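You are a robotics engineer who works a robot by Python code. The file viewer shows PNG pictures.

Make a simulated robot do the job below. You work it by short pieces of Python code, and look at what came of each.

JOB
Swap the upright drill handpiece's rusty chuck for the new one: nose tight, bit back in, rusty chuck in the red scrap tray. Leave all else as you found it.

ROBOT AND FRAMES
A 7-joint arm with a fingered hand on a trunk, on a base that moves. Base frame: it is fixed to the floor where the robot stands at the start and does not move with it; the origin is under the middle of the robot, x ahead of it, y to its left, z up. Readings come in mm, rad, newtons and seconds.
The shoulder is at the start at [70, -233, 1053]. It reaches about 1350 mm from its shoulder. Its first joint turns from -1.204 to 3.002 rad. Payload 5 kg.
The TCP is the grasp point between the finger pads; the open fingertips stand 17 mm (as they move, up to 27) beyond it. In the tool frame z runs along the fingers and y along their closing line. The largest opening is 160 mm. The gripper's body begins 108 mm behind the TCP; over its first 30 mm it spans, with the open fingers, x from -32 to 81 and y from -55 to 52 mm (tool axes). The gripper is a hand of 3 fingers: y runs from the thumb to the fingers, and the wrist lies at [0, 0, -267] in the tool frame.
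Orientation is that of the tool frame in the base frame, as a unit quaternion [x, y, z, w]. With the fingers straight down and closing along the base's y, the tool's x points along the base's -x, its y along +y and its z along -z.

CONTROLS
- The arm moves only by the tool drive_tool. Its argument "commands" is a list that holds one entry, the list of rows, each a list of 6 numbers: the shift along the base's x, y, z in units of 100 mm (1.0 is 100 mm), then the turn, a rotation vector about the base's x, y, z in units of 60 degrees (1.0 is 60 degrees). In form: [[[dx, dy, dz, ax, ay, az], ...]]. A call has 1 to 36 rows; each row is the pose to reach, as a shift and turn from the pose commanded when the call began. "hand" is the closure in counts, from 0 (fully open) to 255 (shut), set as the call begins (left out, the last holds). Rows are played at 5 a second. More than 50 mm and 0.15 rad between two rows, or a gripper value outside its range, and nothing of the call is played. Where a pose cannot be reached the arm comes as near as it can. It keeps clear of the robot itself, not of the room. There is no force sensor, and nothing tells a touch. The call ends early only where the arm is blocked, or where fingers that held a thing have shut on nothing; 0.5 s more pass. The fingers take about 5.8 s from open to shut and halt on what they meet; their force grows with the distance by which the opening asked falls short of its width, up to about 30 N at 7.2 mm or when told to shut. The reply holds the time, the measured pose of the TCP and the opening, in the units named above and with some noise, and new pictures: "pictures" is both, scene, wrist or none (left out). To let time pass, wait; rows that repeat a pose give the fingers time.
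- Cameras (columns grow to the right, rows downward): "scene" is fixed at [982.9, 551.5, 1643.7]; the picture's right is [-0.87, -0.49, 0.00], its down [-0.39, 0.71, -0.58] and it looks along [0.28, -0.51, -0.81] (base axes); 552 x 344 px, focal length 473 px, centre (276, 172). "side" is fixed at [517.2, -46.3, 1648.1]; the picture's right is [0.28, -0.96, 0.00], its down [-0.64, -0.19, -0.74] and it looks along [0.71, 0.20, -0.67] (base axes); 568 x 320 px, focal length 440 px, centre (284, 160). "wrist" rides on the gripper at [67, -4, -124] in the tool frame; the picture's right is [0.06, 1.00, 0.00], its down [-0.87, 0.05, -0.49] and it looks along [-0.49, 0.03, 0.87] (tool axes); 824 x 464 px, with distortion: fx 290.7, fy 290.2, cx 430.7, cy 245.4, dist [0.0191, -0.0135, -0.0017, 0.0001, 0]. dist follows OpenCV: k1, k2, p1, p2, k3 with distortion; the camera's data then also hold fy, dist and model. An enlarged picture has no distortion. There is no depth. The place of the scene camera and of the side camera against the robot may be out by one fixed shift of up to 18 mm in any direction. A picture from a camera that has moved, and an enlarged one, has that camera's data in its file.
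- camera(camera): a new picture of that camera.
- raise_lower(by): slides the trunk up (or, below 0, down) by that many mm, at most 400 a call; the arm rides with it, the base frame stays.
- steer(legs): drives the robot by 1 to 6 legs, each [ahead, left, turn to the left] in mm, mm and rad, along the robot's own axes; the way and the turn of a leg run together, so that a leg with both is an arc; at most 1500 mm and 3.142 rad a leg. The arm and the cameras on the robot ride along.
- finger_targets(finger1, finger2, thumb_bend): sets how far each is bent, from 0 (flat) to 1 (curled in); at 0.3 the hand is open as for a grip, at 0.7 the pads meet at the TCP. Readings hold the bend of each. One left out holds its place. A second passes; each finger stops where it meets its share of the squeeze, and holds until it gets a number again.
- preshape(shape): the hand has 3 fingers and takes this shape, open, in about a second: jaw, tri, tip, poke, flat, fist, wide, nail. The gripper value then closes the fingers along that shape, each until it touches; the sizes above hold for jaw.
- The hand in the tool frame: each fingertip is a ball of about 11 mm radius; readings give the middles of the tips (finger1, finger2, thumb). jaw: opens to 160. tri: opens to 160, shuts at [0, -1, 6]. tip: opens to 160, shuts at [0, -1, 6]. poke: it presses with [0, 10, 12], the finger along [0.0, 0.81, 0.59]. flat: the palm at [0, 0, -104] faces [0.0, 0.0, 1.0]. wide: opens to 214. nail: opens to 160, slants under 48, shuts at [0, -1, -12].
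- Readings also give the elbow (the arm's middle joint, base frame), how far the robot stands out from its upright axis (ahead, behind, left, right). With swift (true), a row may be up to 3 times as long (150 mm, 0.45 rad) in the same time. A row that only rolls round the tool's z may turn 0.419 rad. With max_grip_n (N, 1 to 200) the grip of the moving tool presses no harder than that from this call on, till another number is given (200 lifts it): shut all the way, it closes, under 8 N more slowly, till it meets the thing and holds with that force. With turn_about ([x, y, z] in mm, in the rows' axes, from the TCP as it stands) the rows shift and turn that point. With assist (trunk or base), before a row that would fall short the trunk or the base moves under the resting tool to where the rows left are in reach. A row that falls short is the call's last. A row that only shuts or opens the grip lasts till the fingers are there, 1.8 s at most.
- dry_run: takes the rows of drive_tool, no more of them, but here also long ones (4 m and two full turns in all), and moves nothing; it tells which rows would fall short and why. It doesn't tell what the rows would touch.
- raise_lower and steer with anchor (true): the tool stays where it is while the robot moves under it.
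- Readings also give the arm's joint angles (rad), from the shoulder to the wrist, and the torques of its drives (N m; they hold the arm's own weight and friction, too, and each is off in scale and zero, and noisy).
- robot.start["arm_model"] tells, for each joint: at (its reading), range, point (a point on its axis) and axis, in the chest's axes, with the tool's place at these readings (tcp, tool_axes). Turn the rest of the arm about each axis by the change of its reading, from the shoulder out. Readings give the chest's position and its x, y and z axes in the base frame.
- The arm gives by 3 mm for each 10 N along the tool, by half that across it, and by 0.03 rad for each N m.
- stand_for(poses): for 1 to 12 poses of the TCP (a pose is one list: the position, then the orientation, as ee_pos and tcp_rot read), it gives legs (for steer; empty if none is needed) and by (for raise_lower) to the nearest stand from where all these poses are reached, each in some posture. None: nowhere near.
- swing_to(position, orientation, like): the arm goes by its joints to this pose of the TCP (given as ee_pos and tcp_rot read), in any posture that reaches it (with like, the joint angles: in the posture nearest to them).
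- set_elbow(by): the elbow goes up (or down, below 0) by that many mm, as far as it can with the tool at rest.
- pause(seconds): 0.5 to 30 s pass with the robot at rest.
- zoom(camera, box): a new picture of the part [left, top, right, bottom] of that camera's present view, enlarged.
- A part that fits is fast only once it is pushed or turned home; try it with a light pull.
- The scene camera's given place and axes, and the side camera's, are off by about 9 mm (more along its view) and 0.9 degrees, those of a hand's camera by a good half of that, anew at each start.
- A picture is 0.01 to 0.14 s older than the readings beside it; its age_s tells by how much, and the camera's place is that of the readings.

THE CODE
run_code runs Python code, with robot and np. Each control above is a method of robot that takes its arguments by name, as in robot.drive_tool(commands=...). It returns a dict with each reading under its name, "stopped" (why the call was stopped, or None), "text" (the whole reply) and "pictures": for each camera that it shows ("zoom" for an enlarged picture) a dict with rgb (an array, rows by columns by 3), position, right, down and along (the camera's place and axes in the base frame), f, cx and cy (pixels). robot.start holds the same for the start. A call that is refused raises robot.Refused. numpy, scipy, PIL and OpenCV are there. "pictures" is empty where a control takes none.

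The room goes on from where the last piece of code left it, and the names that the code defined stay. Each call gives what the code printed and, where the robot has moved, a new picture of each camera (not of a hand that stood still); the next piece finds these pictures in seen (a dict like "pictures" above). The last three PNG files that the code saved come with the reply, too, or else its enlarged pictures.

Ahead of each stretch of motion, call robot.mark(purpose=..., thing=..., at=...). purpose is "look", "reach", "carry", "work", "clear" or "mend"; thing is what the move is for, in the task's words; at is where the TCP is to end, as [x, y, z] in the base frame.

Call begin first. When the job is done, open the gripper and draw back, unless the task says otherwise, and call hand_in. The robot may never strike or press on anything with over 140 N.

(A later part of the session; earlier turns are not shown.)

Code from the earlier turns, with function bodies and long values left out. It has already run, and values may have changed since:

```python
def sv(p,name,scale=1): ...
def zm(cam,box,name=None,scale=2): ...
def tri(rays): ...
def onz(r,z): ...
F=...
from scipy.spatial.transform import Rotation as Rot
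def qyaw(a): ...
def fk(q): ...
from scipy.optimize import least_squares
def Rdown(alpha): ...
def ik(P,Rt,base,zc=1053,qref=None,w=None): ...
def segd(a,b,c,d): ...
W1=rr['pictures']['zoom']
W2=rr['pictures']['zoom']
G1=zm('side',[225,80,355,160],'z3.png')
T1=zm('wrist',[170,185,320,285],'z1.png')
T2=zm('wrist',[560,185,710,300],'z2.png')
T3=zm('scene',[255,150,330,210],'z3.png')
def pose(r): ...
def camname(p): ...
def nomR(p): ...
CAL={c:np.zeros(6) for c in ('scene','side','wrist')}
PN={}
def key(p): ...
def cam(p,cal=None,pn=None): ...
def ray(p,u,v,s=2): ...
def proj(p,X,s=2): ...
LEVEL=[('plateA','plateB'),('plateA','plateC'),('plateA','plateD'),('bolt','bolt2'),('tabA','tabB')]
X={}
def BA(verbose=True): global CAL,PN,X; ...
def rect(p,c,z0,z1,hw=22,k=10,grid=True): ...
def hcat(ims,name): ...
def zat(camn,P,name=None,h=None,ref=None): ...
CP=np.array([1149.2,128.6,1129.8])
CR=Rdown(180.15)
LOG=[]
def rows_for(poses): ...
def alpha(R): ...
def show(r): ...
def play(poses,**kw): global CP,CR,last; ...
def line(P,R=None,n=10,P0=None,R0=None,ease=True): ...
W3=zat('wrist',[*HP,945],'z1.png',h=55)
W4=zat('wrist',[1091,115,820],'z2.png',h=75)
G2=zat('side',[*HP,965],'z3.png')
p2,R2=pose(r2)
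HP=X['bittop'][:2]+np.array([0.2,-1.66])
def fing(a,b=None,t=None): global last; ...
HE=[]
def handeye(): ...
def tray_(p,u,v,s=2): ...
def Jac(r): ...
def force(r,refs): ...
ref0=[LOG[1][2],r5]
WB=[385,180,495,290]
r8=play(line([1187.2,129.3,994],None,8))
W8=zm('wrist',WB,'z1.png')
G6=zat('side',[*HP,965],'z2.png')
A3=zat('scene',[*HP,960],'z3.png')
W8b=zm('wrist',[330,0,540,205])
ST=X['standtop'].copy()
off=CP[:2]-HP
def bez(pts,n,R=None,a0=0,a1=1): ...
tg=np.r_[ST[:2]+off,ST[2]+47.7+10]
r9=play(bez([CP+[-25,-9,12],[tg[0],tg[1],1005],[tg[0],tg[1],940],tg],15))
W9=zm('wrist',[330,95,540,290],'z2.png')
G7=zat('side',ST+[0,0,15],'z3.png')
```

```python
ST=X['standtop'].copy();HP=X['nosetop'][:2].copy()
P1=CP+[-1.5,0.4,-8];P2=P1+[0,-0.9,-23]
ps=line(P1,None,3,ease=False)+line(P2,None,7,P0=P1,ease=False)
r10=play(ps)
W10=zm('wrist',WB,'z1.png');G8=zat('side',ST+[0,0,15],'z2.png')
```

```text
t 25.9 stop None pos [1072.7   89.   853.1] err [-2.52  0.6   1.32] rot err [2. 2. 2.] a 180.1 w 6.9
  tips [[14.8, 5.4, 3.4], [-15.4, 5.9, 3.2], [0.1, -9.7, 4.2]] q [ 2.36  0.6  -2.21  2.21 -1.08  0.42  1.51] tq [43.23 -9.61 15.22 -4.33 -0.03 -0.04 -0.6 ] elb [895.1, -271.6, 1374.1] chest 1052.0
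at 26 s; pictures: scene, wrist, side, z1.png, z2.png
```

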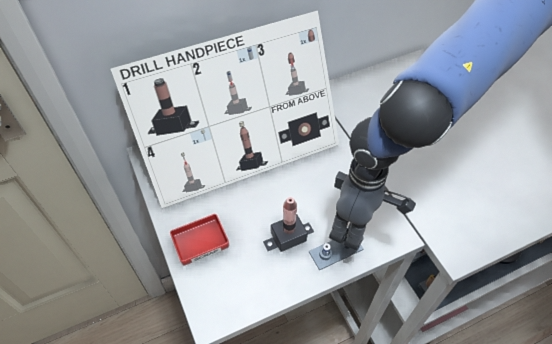

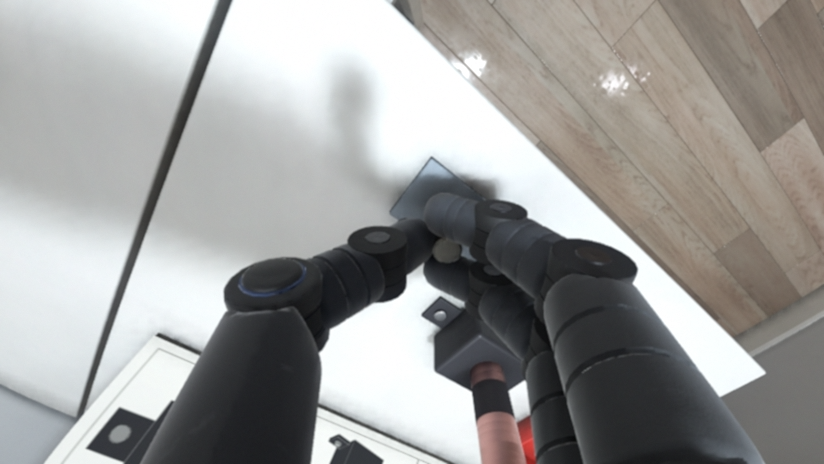

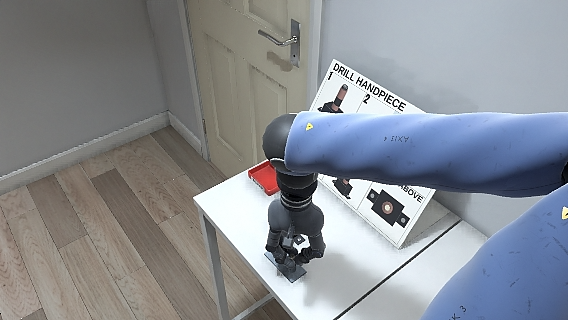

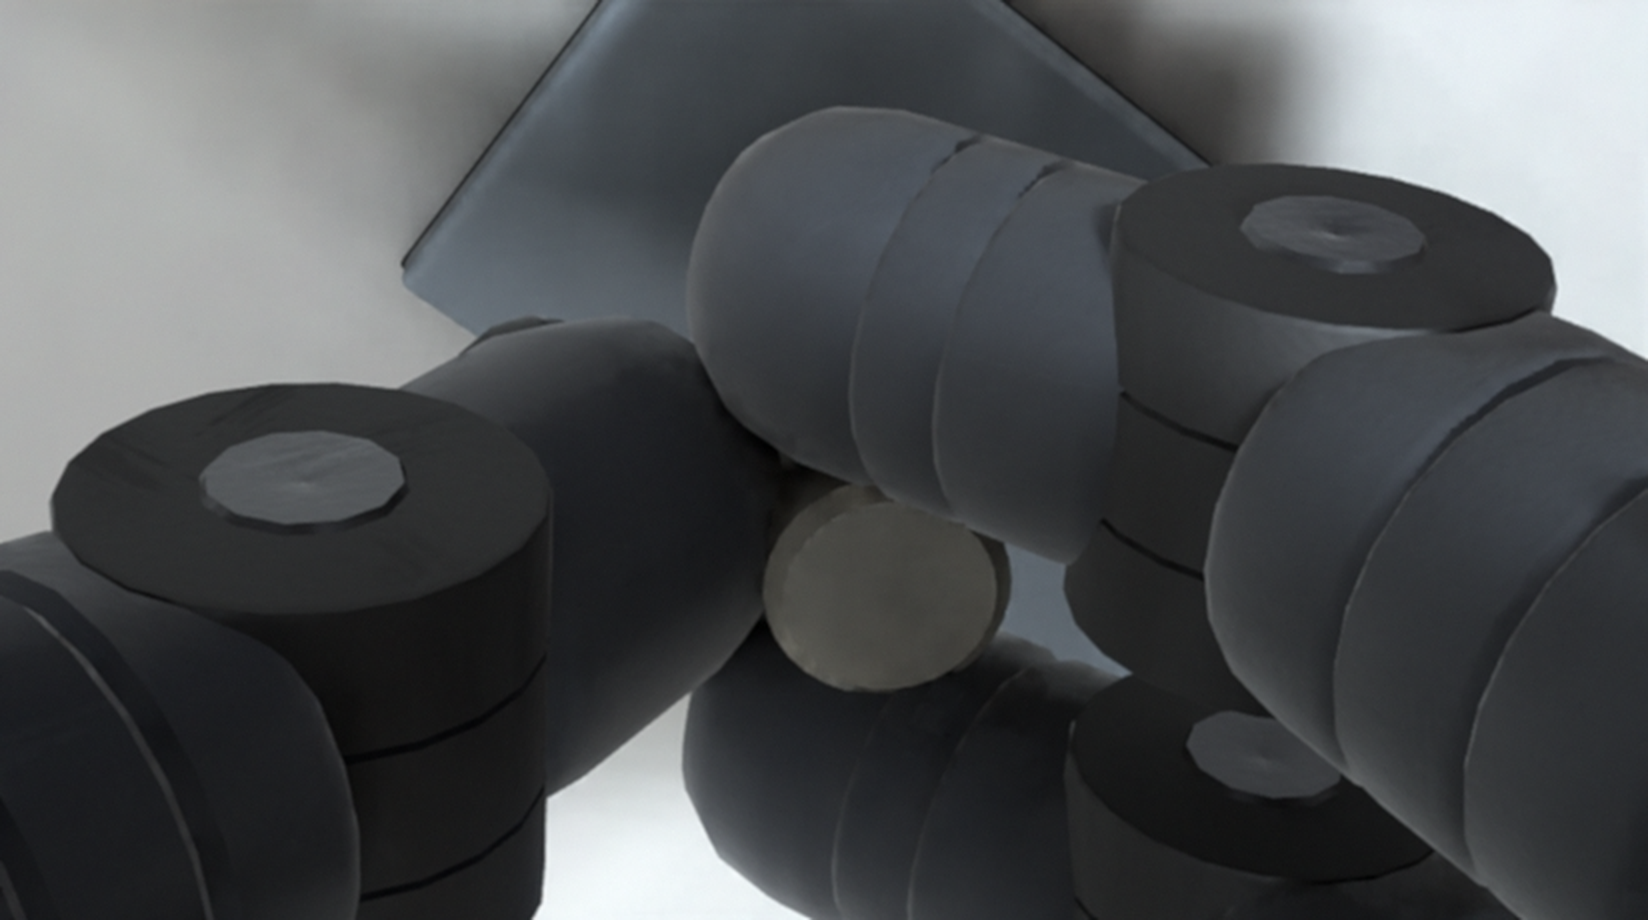

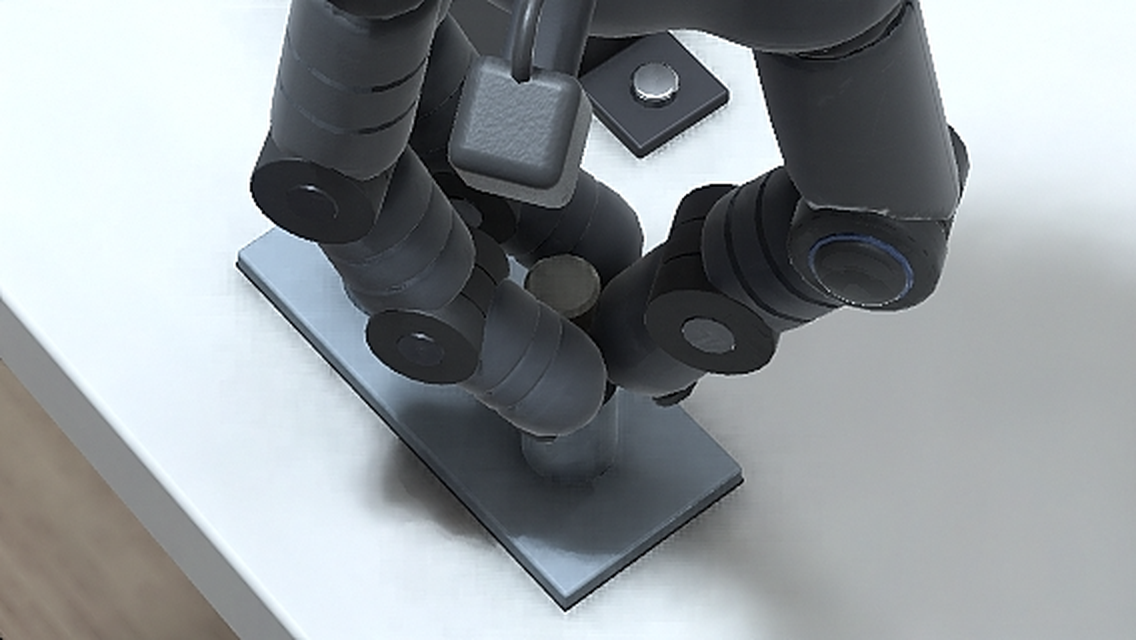

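```python
STANDPOSE=CP.copy()
bias=np.mean([np.array(l[2]['ee_pos'])-l[0] for l in LOG],0);print(bias)
CP=CP+bias;STANDPOSE=STANDPOSE+bias;BITPOSE=np.array([1187.2,129.3,994])+bias;LOG0=LOG;LOG=[]
CR=Rot.from_rotvec([.0015,.0015,.0015]).as_matrix()@CR
robot.mark(purpose='clear',thing='bit',at=(CP+[0,0,30]).tolist())
play([(CP,CR)],hand=222)
YC=2.3
def over(c,z,a,yc=None,xc=0):
    R=Rdown(a);return np.r_[c[:2],z]-R@np.array([xc,YC if yc is None else yc,0]),R
tg,Rt=over(HP,948,86)
robot.mark(purpose='reach',thing='nose',at=[tg[0],tg[1],916])
play(line(CP+[0,0,24],None,3,ease=False))
G9=zat('side',ST+[0,0,15],'z3.png');W10b=zm('wrist',[330,95,540,290])
r11=play(bez([CP+[0,0,110],[CP[0]+30,CP[1]+12,1010],[tg[0],tg[1],1010],[tg[0],tg[1],985],tg],17,R=Rt,a0=0.03,a1=0.92),hand=200)
W11=zm('wrist',WB,'z1.png');W11b=zm('wrist',[430,60,690,260],'z2.png')
print(proj(W11,X['nosetop']))
```

```text
[-1.05  0.84  0.57]
t 27.4 stop None pos [1072.7   88.8  853.6] err [-1.47 -0.45  1.25] rot err [2.5 0.5 0.5] a 180.1 w 27.8
  tips [[15.0, 25.2, 6.1], [-15.0, 29.2, 6.1], [0.1, -21.9, 5.1]] q [ 2.36  0.6  -2.21  2.21 -1.08  0.42  1.51] tq [41.38 -9.78 15.41 -6.12  0.52 -0.41 -0.49] elb [895.4, -274.3, 1376.9] chest 1052.0
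t 28.8 stop None pos [1073.8   89.1  876.4] err [-0.37 -0.15  0.05] rot err [0.5 0.5 0.5] a 180.1 w 21.4
  tips [[14.7, 22.1, 6.8], [-15.1, 20.8, 5.8], [0.1, -21.9, 5.1]] q [ 2.38  0.6  -2.19  2.2  -1.1   0.46  1.5 ] tq [42.51 -9.99 14.5  -6.52 -0.06 -0.27 -0.56] elb [885.4, -272.7, 1386.1] chest 1052.0
t 32.5 stop None pos [1184.7  134.1  947. ] err [ 0.3  -0.05 -1.  ] rot err [ 1.46  1.36 -2.34] a 85.9 w 34.5
  tips [[15.5, 28.5, 6.2], [-15.1, 27.7, 6.4], [0.6, -28.9, 6.0]] q [ 2.31  0.48 -2.08  1.87 -1.26  0.58  2.96] tq [49.47 -5.03 16.77 -8.13  0.03 -0.34 -0.72] elb [929.3, -210.8, 1385.1] chest 1051.6
[840.2  524.75]
at 33 s; pictures: scene, wrist, side, z3.png, z1.png, z2.png
```

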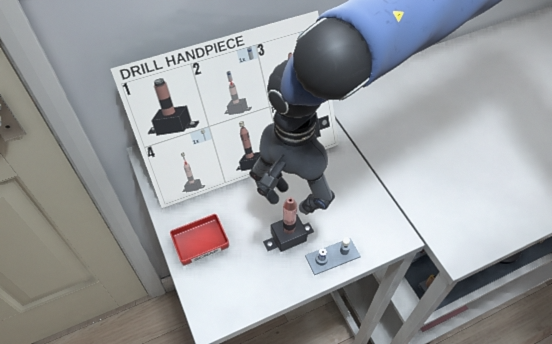

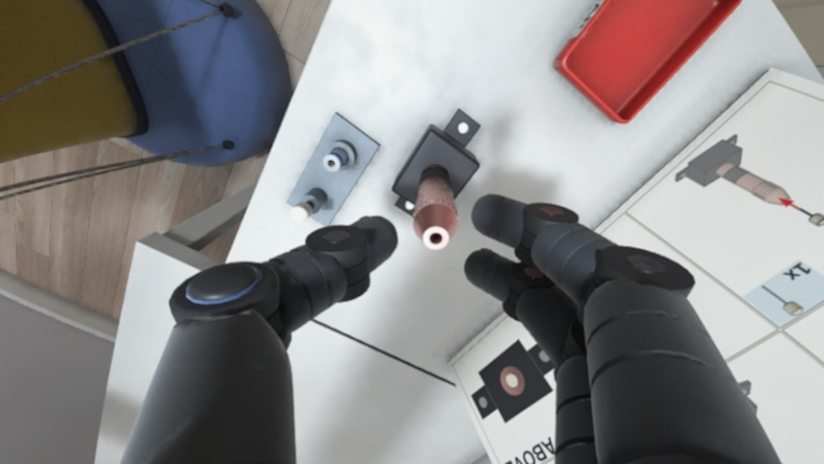

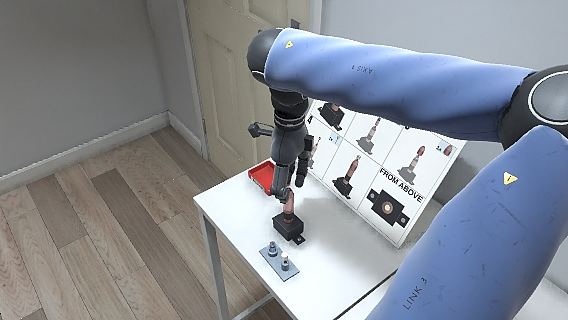

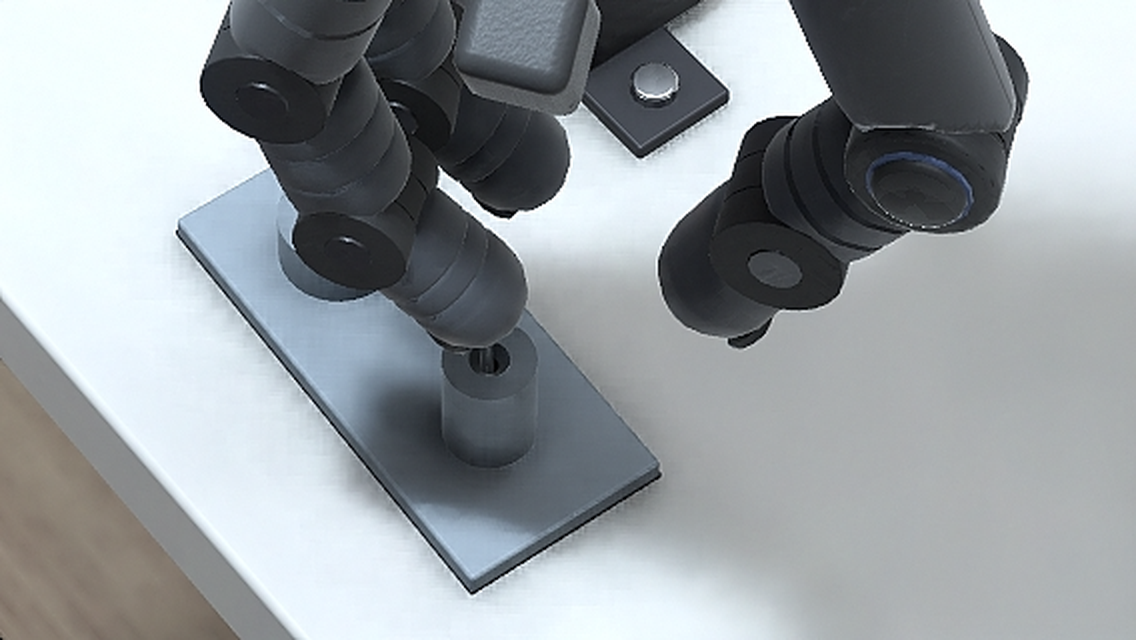

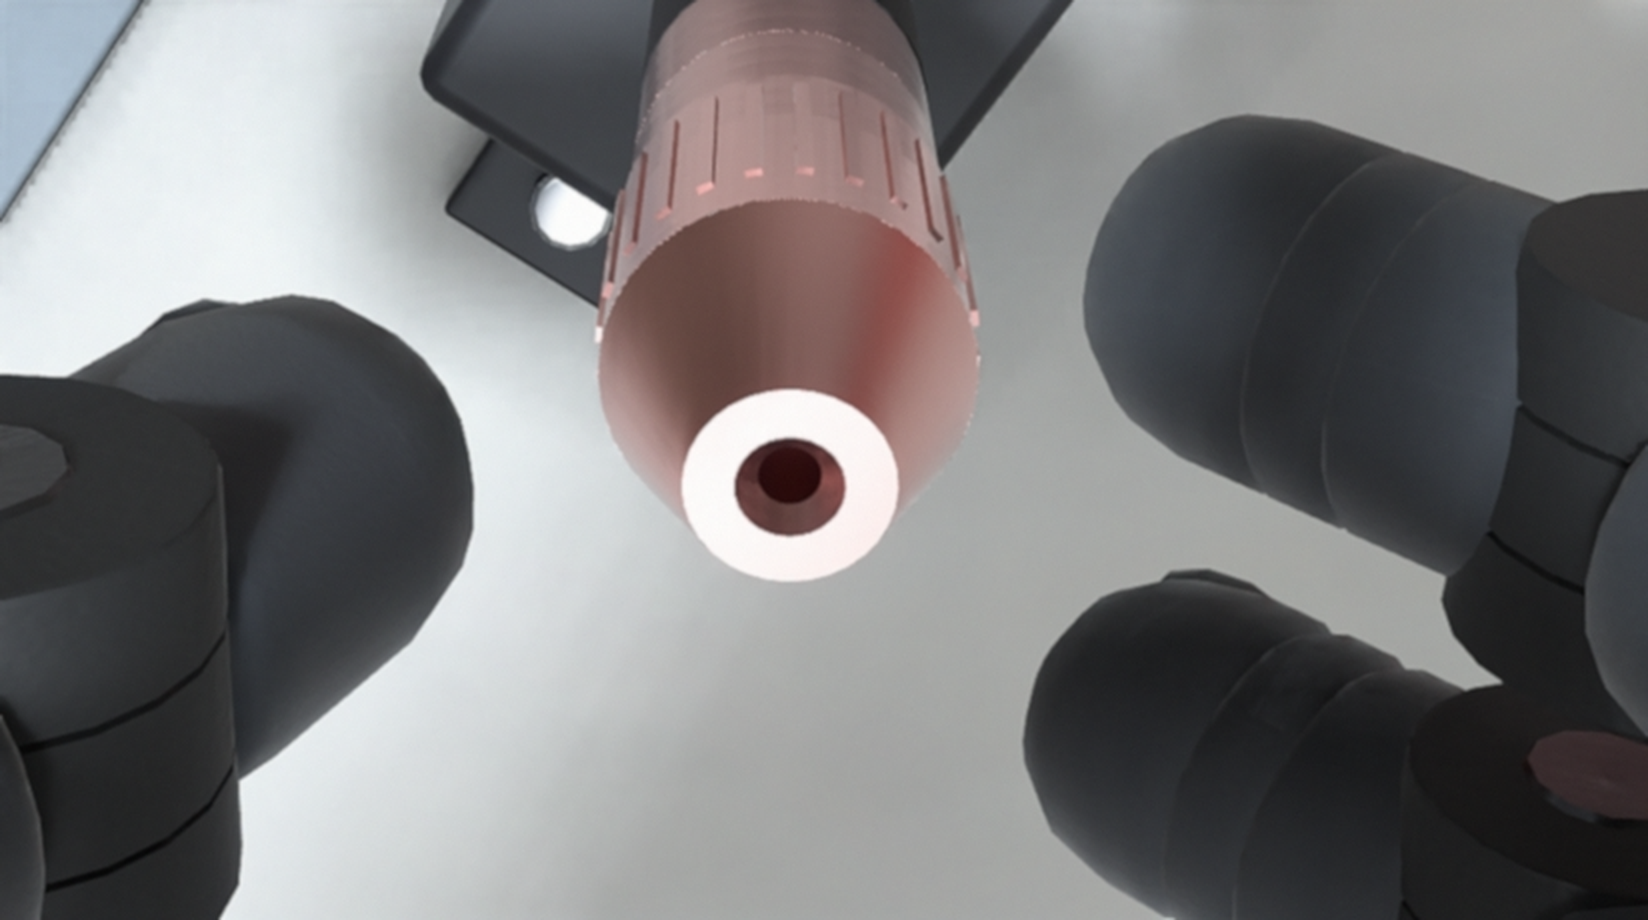

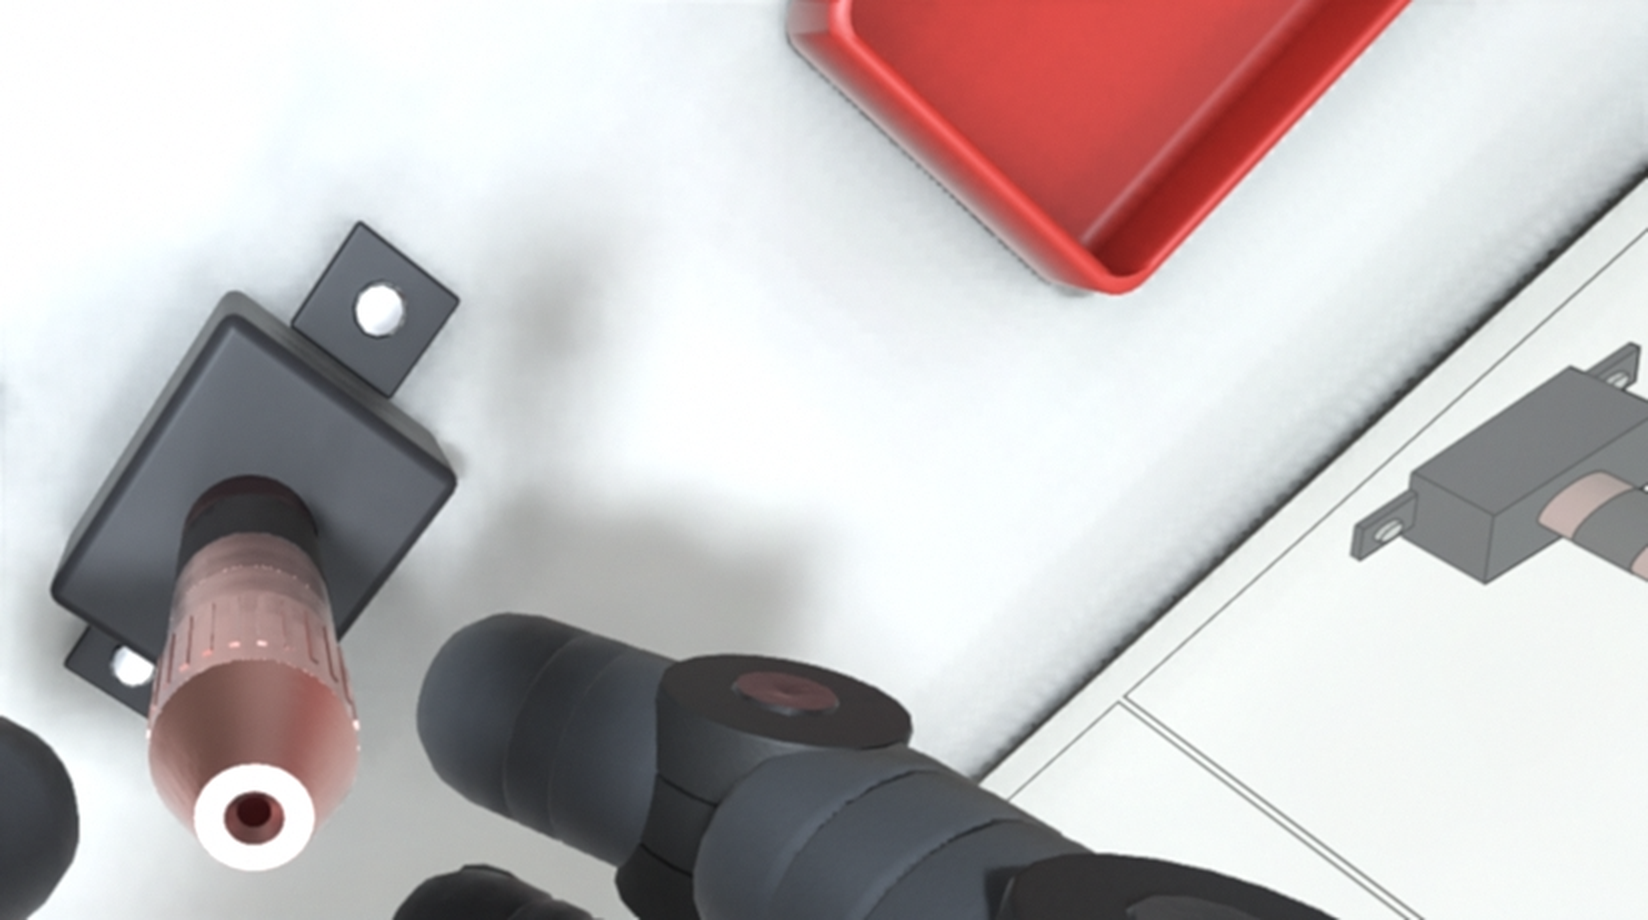

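```python
TN=np.array([66.7,-3.7,-124.3]);RN=Rot.from_matrix([h[1] for h in HE]).mean().as_matrix()
def stamp(p,P=None,R=None):
    P=CP if P is None else P;R=CR if R is None else R
    p['raw']=p.get('raw',np.array(p['position']));p['position']=P+R@TN;M=R@RN
    p['right'],p['down'],p['along']=M.T;p['tool']=(P.copy(),R.copy());p.pop('_R',None);return p
Rb=Rot.from_rotvec([.0015,.0015,.0015]).as_matrix()
for ws,i in [((W3,W4),0),((W8,W8b),[l[2] is r8 for l in LOG0].index(True)),((W9,),[l[2] is r9 for l in LOG0].index(True))]:
    for w in ws: stamp(w,LOG0[i][0]+bias,Rb@LOG0[i][1])
    print(w['raw']-w['position'])
for w in (W1,W2,T1,T2): stamp(w,np.array([1149.2,128.6,1129.8])+bias,Rb@Rdown(180.15))
print(w['raw']-w['position'])
for w in (W11,W11b): stamp(w)
print(w['raw']-w['position'],Rot.from_matrix(R2@Rdown(180).T).as_rotvec())
_zm=zm
def zm(cam_,box,name=None,scale=2):
    z=_zm(cam_,box,name,scale)
    return stamp(z) if cam_=='wrist' else z
F['nosetop']+=[(W11,790,488)];F['bolt2']+=[(W11b,380,310)];F['bolt']+=[(W11,571,212)];F['tabA']+=[(W11,446,210)]
# tool-fixed points: (picture,u,v,tool point,wrist picture of that stop,sigma)
t1=np.array([[15,90,6.5],[-15,90,6.5],[0,-91.8,4.7]]);t2=np.array([[15,25.8,6.3],[-15,25.8,6.3],[0,-27.7,5.3]]);t3=np.array([[15,27.8,6.3],[-15,27.8,6.3],[0,-29.2,5.3]])
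TK=[(T3,630,455,t1[0],W1,1.2),(T3,403,350,t1[1],W1,1.2),(G1,171,424,t1[0],W1,1.2),(G1,928,517,t1[2],W1,1.2),(T1,804,429,t1[2],W1,1.2),(T2,736,297,t1[0],W1,1.2),(T2,563,715,t1[1],W1,1.2),
(W3,1275,490,t2[0],W3,.7),(W3,1206,938,t2[1],W3,1.),(W3,334,680,t2[2],W3,.7),(G2,422,283,t2[0],W3,.7),(G2,468,173,t2[1],W3,.7),(G2,730,282,t2[2],W3,.7),
(W11,1274,304,t3[0],W11,.7),(W11,1194,744,t3[1],W11,.7),(W11,272,496,t3[2],W11,.7)]
def BA(verbose=True,only=None):
    global CAL,PN,X
    names=list(F);cs=['scene','side','wrist']
    for v in F.values():
        for a in v: cam(a[0])
    for a in TK: cam(a[0]);cam(a[4])
    keys=sorted({a[0]['_k'] for v in F.values() for a in v if a[0]['_c']=='wrist'})
    x0=np.r_[np.concatenate([CAL[c] for c in cs]),np.concatenate([PN.get(k,np.zeros(6)) for k in keys]),np.concatenate([X[n] if n in X else tri([ray(*a) for a in F[n]])[0] for n in names])]
    def un(x):
        cal={c:x[6*i:6*i+6] for i,c in enumerate(cs)};pn={k:x[18+6*i:24+6*i] for i,k in enumerate(keys)}
        return cal,pn,dict(zip(names,x[18+6*len(keys):].reshape(-1,3)))
    def f(x):
        cal,pn,P=un(x);res=[];cc={}
        def e(p,u,v,Q):
            if p['_k'] not in cc: cc[p['_k']]=cam(p,cal,pn)
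            o,R=cc[p['_k']];d=(Q-o)@R
            return d[:2]-d[2]*np.array([(u/2-p['cx'])/p['f'],(v/2-p['cy'])/p['f']])
        for n in names:
            sg=0.4 if n.startswith(('plate','tab','bolt')) else 0.2
            for a in F[n]: res.append(e(*a,P[n])/sg)
        for p,u,v,t,w,sg in TK:
            n=pn[w['_k']];d=w['tool'][1]@(t-TN)
            res.append(e(p,u,v,w['position']+n[:3]+d+np.cross(n[3:]/1000,d))/sg)
        for a,b in LEVEL: res.append([(P[a][2]-P[b][2])/0.4])
        for c in cs: res.append(cal[c]/(np.array([3,3,4,6,6,6]) if c=='wrist' else np.array([10,10,12,11,11,11])))
        for k in keys: res.append(pn[k]/(np.array([2,2,1,2,2,4]) if k[0]<700 else np.array([.5,.5,.5,1.5,1.5,1.5])))
        return np.concatenate(res)
    s=least_squares(f,x0)
    CAL,PN,X=un(s.x);sd=np.sqrt(np.diag(np.linalg.inv(s.jac.T@s.jac)));c_,_,xs=un(sd)
    if verbose:
        print('cost',2*s.cost,len(s.fun)-len(x0),'max',np.abs(s.fun).max())
        for c in cs: print(c,CAL[c],c_[c])
        for k in keys: print(np.array(k),PN[k])
        for n in (only or names): print(n,X[n],xs[n],tri([ray(*a) for a in F[n]])[1])
BA()
def handeye():
    c=CAL['wrist'];return TN+RN@c[:3],RN@Rot.from_rotvec(c[3:]/1000).as_matrix()
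print('nose in tool',onz(tray_(W11,790,488),CP[2]-X['nosetop'][2]),[onz(tray_(W11,a[1],a[2]),a[3][2]) for a in TK[-3:]])
A4=zat('scene',[*HP,935],'z1.png');C2=zm('scene',[300,222,370,275],'z2.png');D2=zm('side',[250,232,313,288],'z3.png');W11c=zm('wrist',[270,105,400,235])
```

```text
[0.96 1.54 0.64]
[-0.84  1.64  0.74]
[1.54 0.74 0.76]
[ 1.05 -0.58 -0.76]
[0.54 2.16 0.9 ] [0. 0. 0.]
cost 53.32831620553613 142 max 1.9806935541921156
scene [ -0.56 -15.8    1.59   1.29  -0.8   -5.27] [2.12 2.06 2.63 2.53 2.63 2.86]
side [-1.04 -5.71  3.17  0.01  0.52 -3.14] [3.2  3.28 2.56 3.47 3.37 2.27]
wrist [  0.19  -3.89   2.07   2.47 -11.88   3.08] [0.4  0.35 0.7  1.7  2.01 2.48]
[ 616.6 -129.4 1255.2] [-0.78 -0.88  0.01 -0.55  0.47  3.61]
[1009.2   85.8 1007.7] [ 0.24 -0.16 -0.01 -0.26 -0.4  -0.13]
[1081.7  125.3 1254.8] [-0.01 -0.38 -0.35 -0.77 -0.42 -1.29]
[1119.2  128.7 1111. ] [ 0.19  0.11  0.32 -0.08 -0.36  0.3 ]
[1119.6  126.2 1119. ] [-0.36  0.3   0.11  0.66  0.91  0.37]
[1185.4  200.9 1072.3] [-0.06  0.21 -0.09  0.18  0.07 -0.5 ]
bittop [1185.58  136.69  957.47] [0.42 0.34 0.67] [0.15 0.13 0.07 0.19 0.12]
chucktop [1103.72  136.16  839.99] [0.45 0.42 0.8 ] [0.12 0.26 0.22 0.12 0.08 0.11]
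standtop [1075.38   94.81  825.8 ] [0.48 0.46 0.83] [0.15 0.12 0.12 0.04 0.06 0.05]
bolt [1161.13  100.49  805.94] [0.49 0.45 0.94] [0.09 0.25 0.42 0.19 0.13 0.18 0.13]
plateA [1079.43   61.88  802.15] [0.52 0.5  0.89] [0.41 0.21 0.55 0.13 0.16 0.19 0.25]
plateB [1043.45   86.46  802.36] [0.54 0.53 0.92] [0.28 0.23 0.2  0.22 0.34]
plateC [1099.78  168.74  802.07] [0.51 0.49 0.9 ] [0.33 0.29 0.27 0.18 0.11 0.15]
plateD [1135.83  144.    802.25] [0.51 0.47 0.96] [0.25 0.04 0.24 0.06]
bolt2 [1210.29  168.87  805.93] [0.55 0.48 0.99] [0.05 0.25 0.07 0.38 0.39]
cuptop [1103.58  136.12  814.46] [0.47 0.44 0.89] [0.17 0.33 0.25 0.11 0.12]
tabA [1146.12   99.54  802.39] [0.49 0.45 0.92] [0.25 0.07 0.23 0.11 0.11 0.21 0.24]
tabB [1165.03   85.9   802.34] [0.52 0.46 0.94] [0.03 0.13 0.22 0.24 0.13 0.15]
nosetop [1185.83  135.2   939.62] [0.42 0.37 0.67] [0.   0.06 0.06]
nose in tool [0.8  1.48 8.38] [array([15.28, 28.  ,  6.3 ]), array([-14.72,  27.8 ,   6.3 ]), array([  0.11, -29.03,   5.3 ])]
at 33 s; pictures: z1.png, z2.png, z3.png
```

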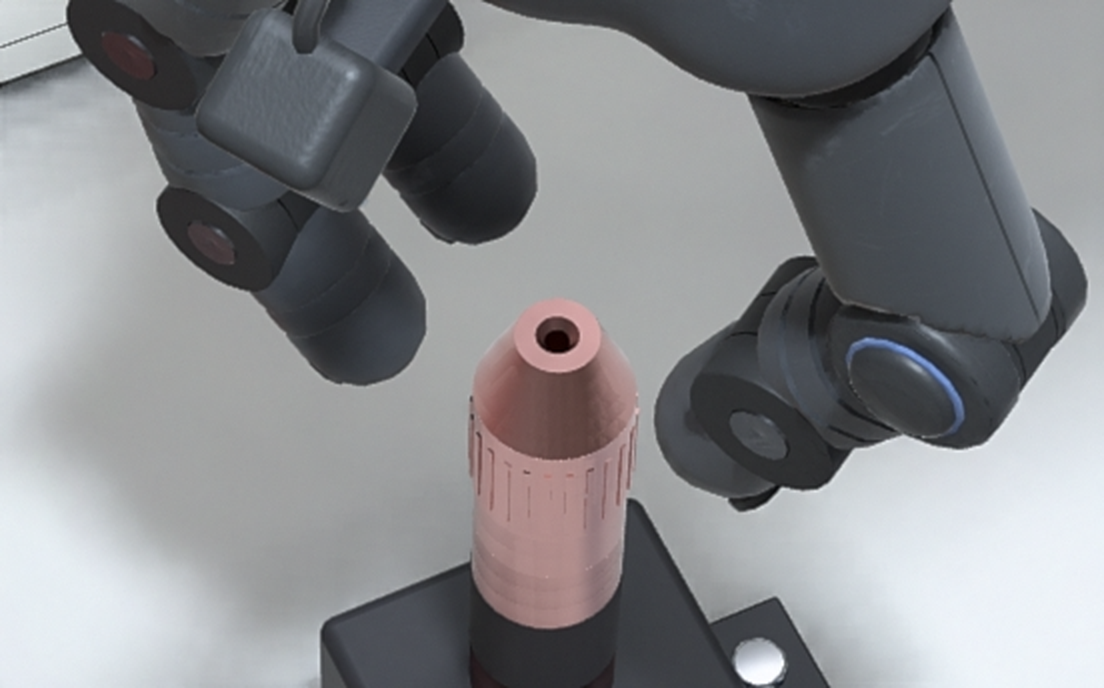

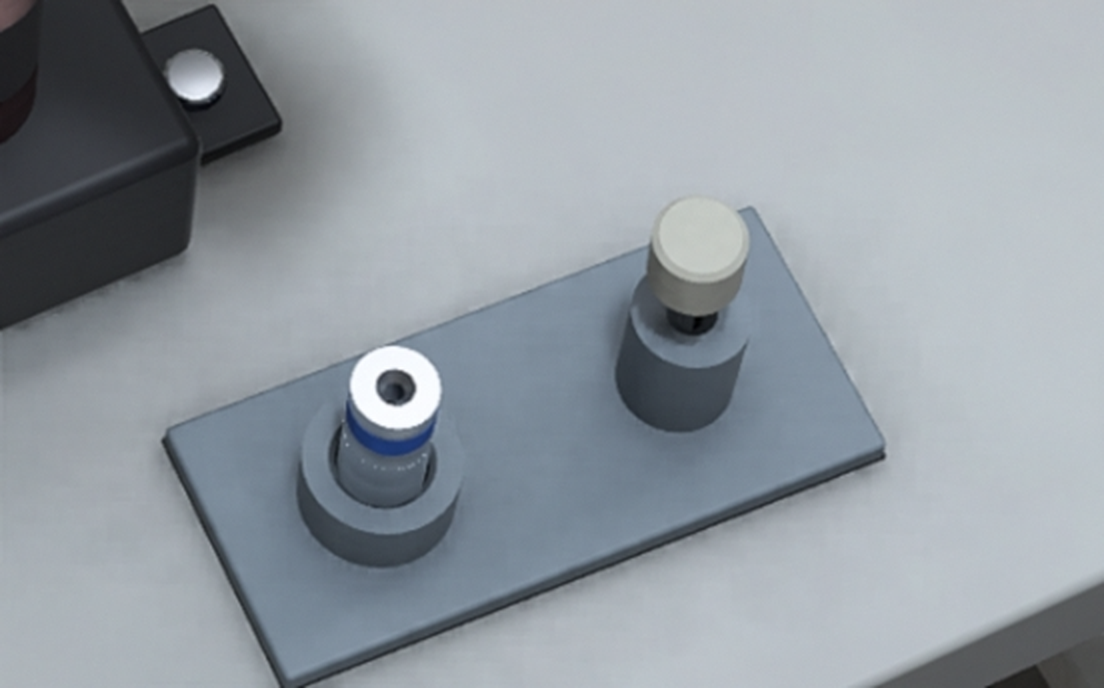

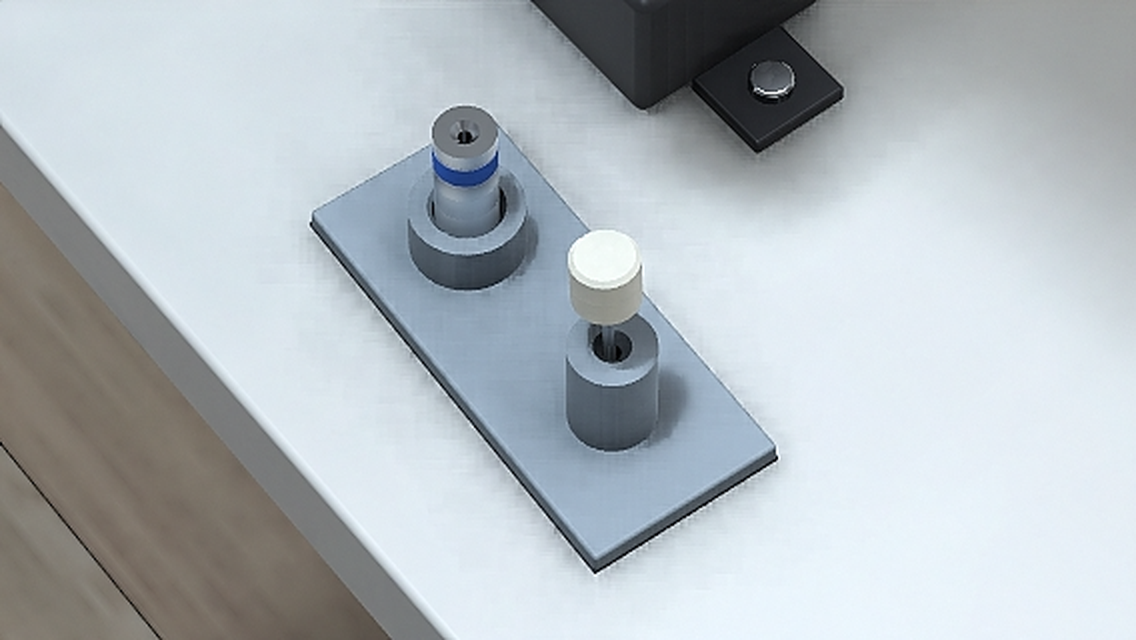

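```python
HP=X['nosetop'][:2].copy();NZ0=X['nosetop'][2]
def oncyl(r_,c,rad):
    o,d=r_;a=d[:2]@d[:2];b=(o[:2]-c[:2])@d[:2];cc=(o[:2]-c[:2])@(o[:2]-c[:2])-rad**2
    return o+d*(-b-np.sqrt(b*b-a*cc))/a
for nm,uv,rad in [('cone base',(785,199),12.5),('ribtop',(754,171),12.7),('ribtop',(805,170),12.7),('ribtop',(854,180),12.7),('ribbot',(716,98),12.7),('bottom',(785,77),12.5),('ring',(790,30),12)]:
    Q=oncyl(ray(W11,*uv),HP,rad);print(nm,Q,np.degrees(np.arctan2(Q[1]-HP[1],Q[0]-HP[0])))
print('chuck',tri([ray(C2,395,387),ray(D2,464,131)]),'bit',tri([ray(C2,699,238),ray(D2,604,256)]))
play(line(*over(HP,916,86),6))
rfree=last
r12=play([(CP,CR)],hand=255,max_grip_n=200);print(force(r12,[rfree]))
WB2=[380,180,500,310]
W12=zm('wrist',WB2,'z1.png');A5=zat('scene',[*HP,935],'z2.png')
```

```text
cone base [1185.72  147.7   924.54] 90.52816600759388
ribtop [1183.74  147.72  919.58] 99.49957882231372
ribtop [1187.03  147.84  919.83] 84.58316809336996
ribtop [1190.2   147.13  919.85] 69.9087465746871
ribbot [1180.92  146.91  902.74] 112.74206756896494
bottom [1185.83  147.7   900.67] 90.00965676804853
ring [1186.27  147.19  888.04] 87.92829987622783
chuck (array([1105.3 ,  149.84,  839.89]), array([0.14, 0.14])) bit (array([1075.62,  112.53,  852.18]), array([0.04, 0.04]))
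t 34.0 stop None pos [1182.6  136.1  916.9] err [-0.94  0.74  0.9 ] rot err [ 1.46  1.36 -2.34] a 85.9 w 34.5
  tips [[15.5, 28.5, 6.2], [-15.1, 27.7, 6.4], [0.6, -28.9, 6.0]] q [ 2.27  0.49 -2.08  1.89 -1.24  0.53  2.98] tq [50.83 -4.3  16.57 -7.43  0.02 -0.42 -0.52] elb [936.6, -216.9, 1368.6] chest 1051.6
t 35.6 stop None pos [1182.8  135.7  916.1] err [-0.74  0.34  0.1 ] rot err [ 1.36 -1.46 -2.34] a 85.9 w 15.6
  tips [[15.4, 14.9, 6.1], [-14.5, 15.9, 6.4], [-0.4, -19.3, 4.3]] q [ 2.27  0.49 -2.08  1.9  -1.24  0.53  2.98] tq [51.41 -5.12 16.47 -7.85 -0.06  0.02 -0.52] elb [940.4, -217.8, 1366.7] chest 1051.6
[-1.29  0.04  2.05]
at 36 s; pictures: scene, wrist, side, z1.png, z2.png
```

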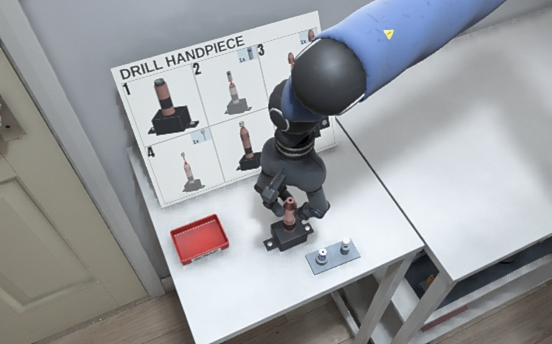

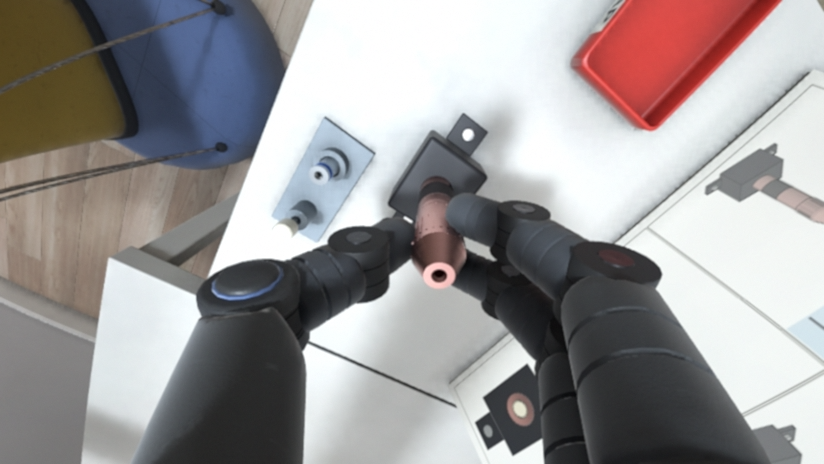

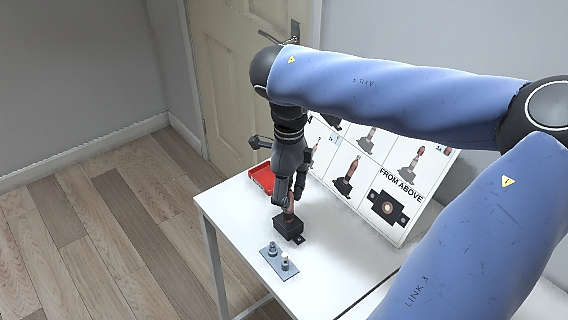

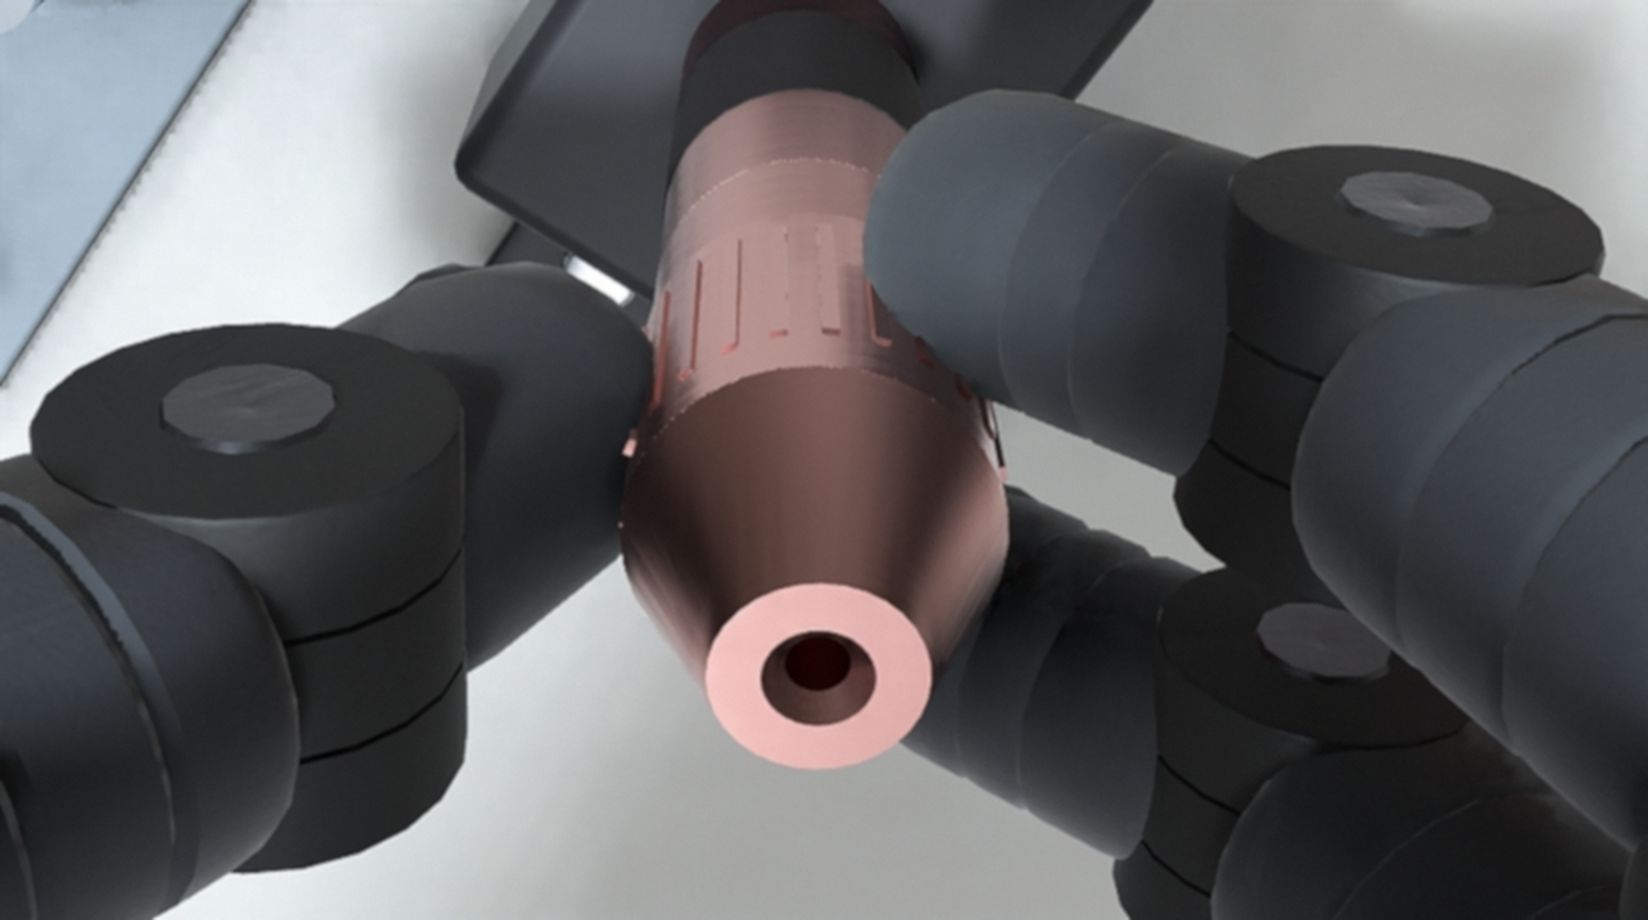

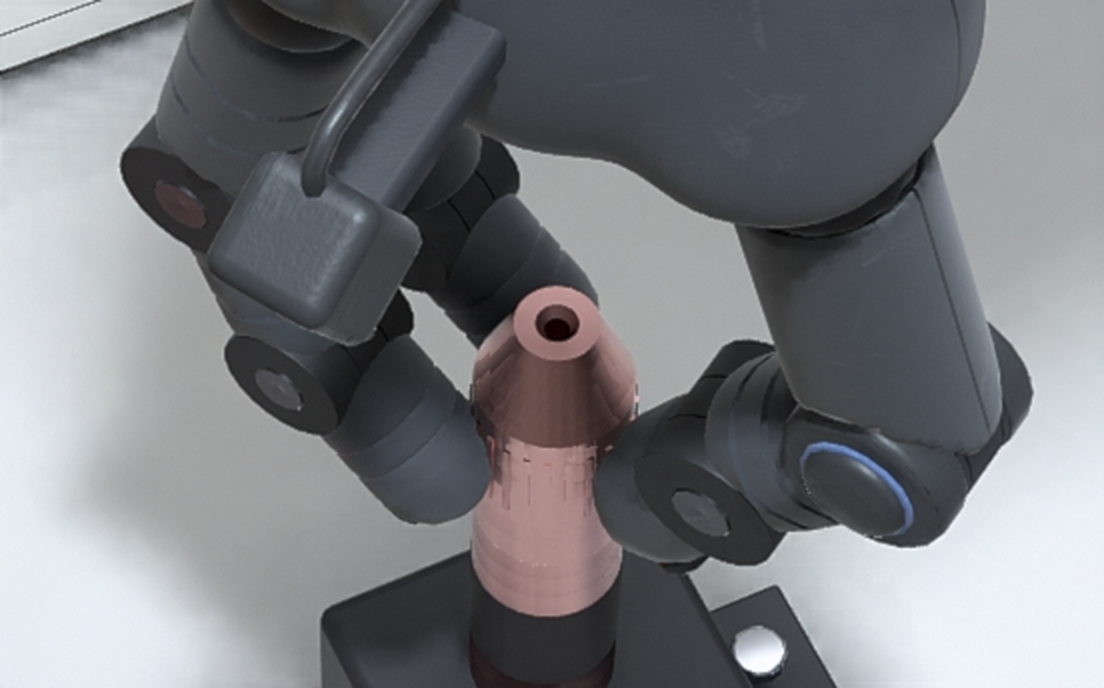

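```python
print('nose in tool',onz(tray_(W12,819,680),CP[2]-NZ0))
def turn(a0,a1,z0,z1,step=8.3,**kw):
    n=int(np.ceil(abs(a1-a0)/step))
    return play([over(HP,z0+(z1-z0)*i/n,a0+(a1-a0)*i/n) for i in range(1,n+1)],**kw)
robot.mark(purpose='work',thing='nose',at=[HP[0],HP[1],918])
r13=turn(86,183,916,916.5);print(force(r13,[rfree]))
SB=[261,176,319,234];DB=[261,165,315,219]
W13=zm('wrist',WB2,'z1.png');G10=zm('side',DB,'z2.png');print(proj(G10,X['nosetop']))
```

```text
nose in tool [  0.45   2.67 -23.62]
t 38.4 stop None pos [1186.7  133.1  916. ] err [ 0.75  0.2  -0.5 ] rot err [ 6.05 -1.84 -0.37] a 183.0 w 14.8
  tips [[15.1, 16.1, 5.9], [-14.6, 14.5, 5.5], [-0.1, -18.3, 4.4]] q [ 2.35  0.46 -2.2   1.9  -1.12  0.56  1.31] tq [49.05 -5.65 16.56 -6.51 -0.05  0.97 -0.39] elb [924.2, -201.7, 1403.3] chest 1052.0
[-4.49  0.72  1.74]
[575.81 291.62]
at 38 s; pictures: scene, wrist, side, z1.png, z2.png
```

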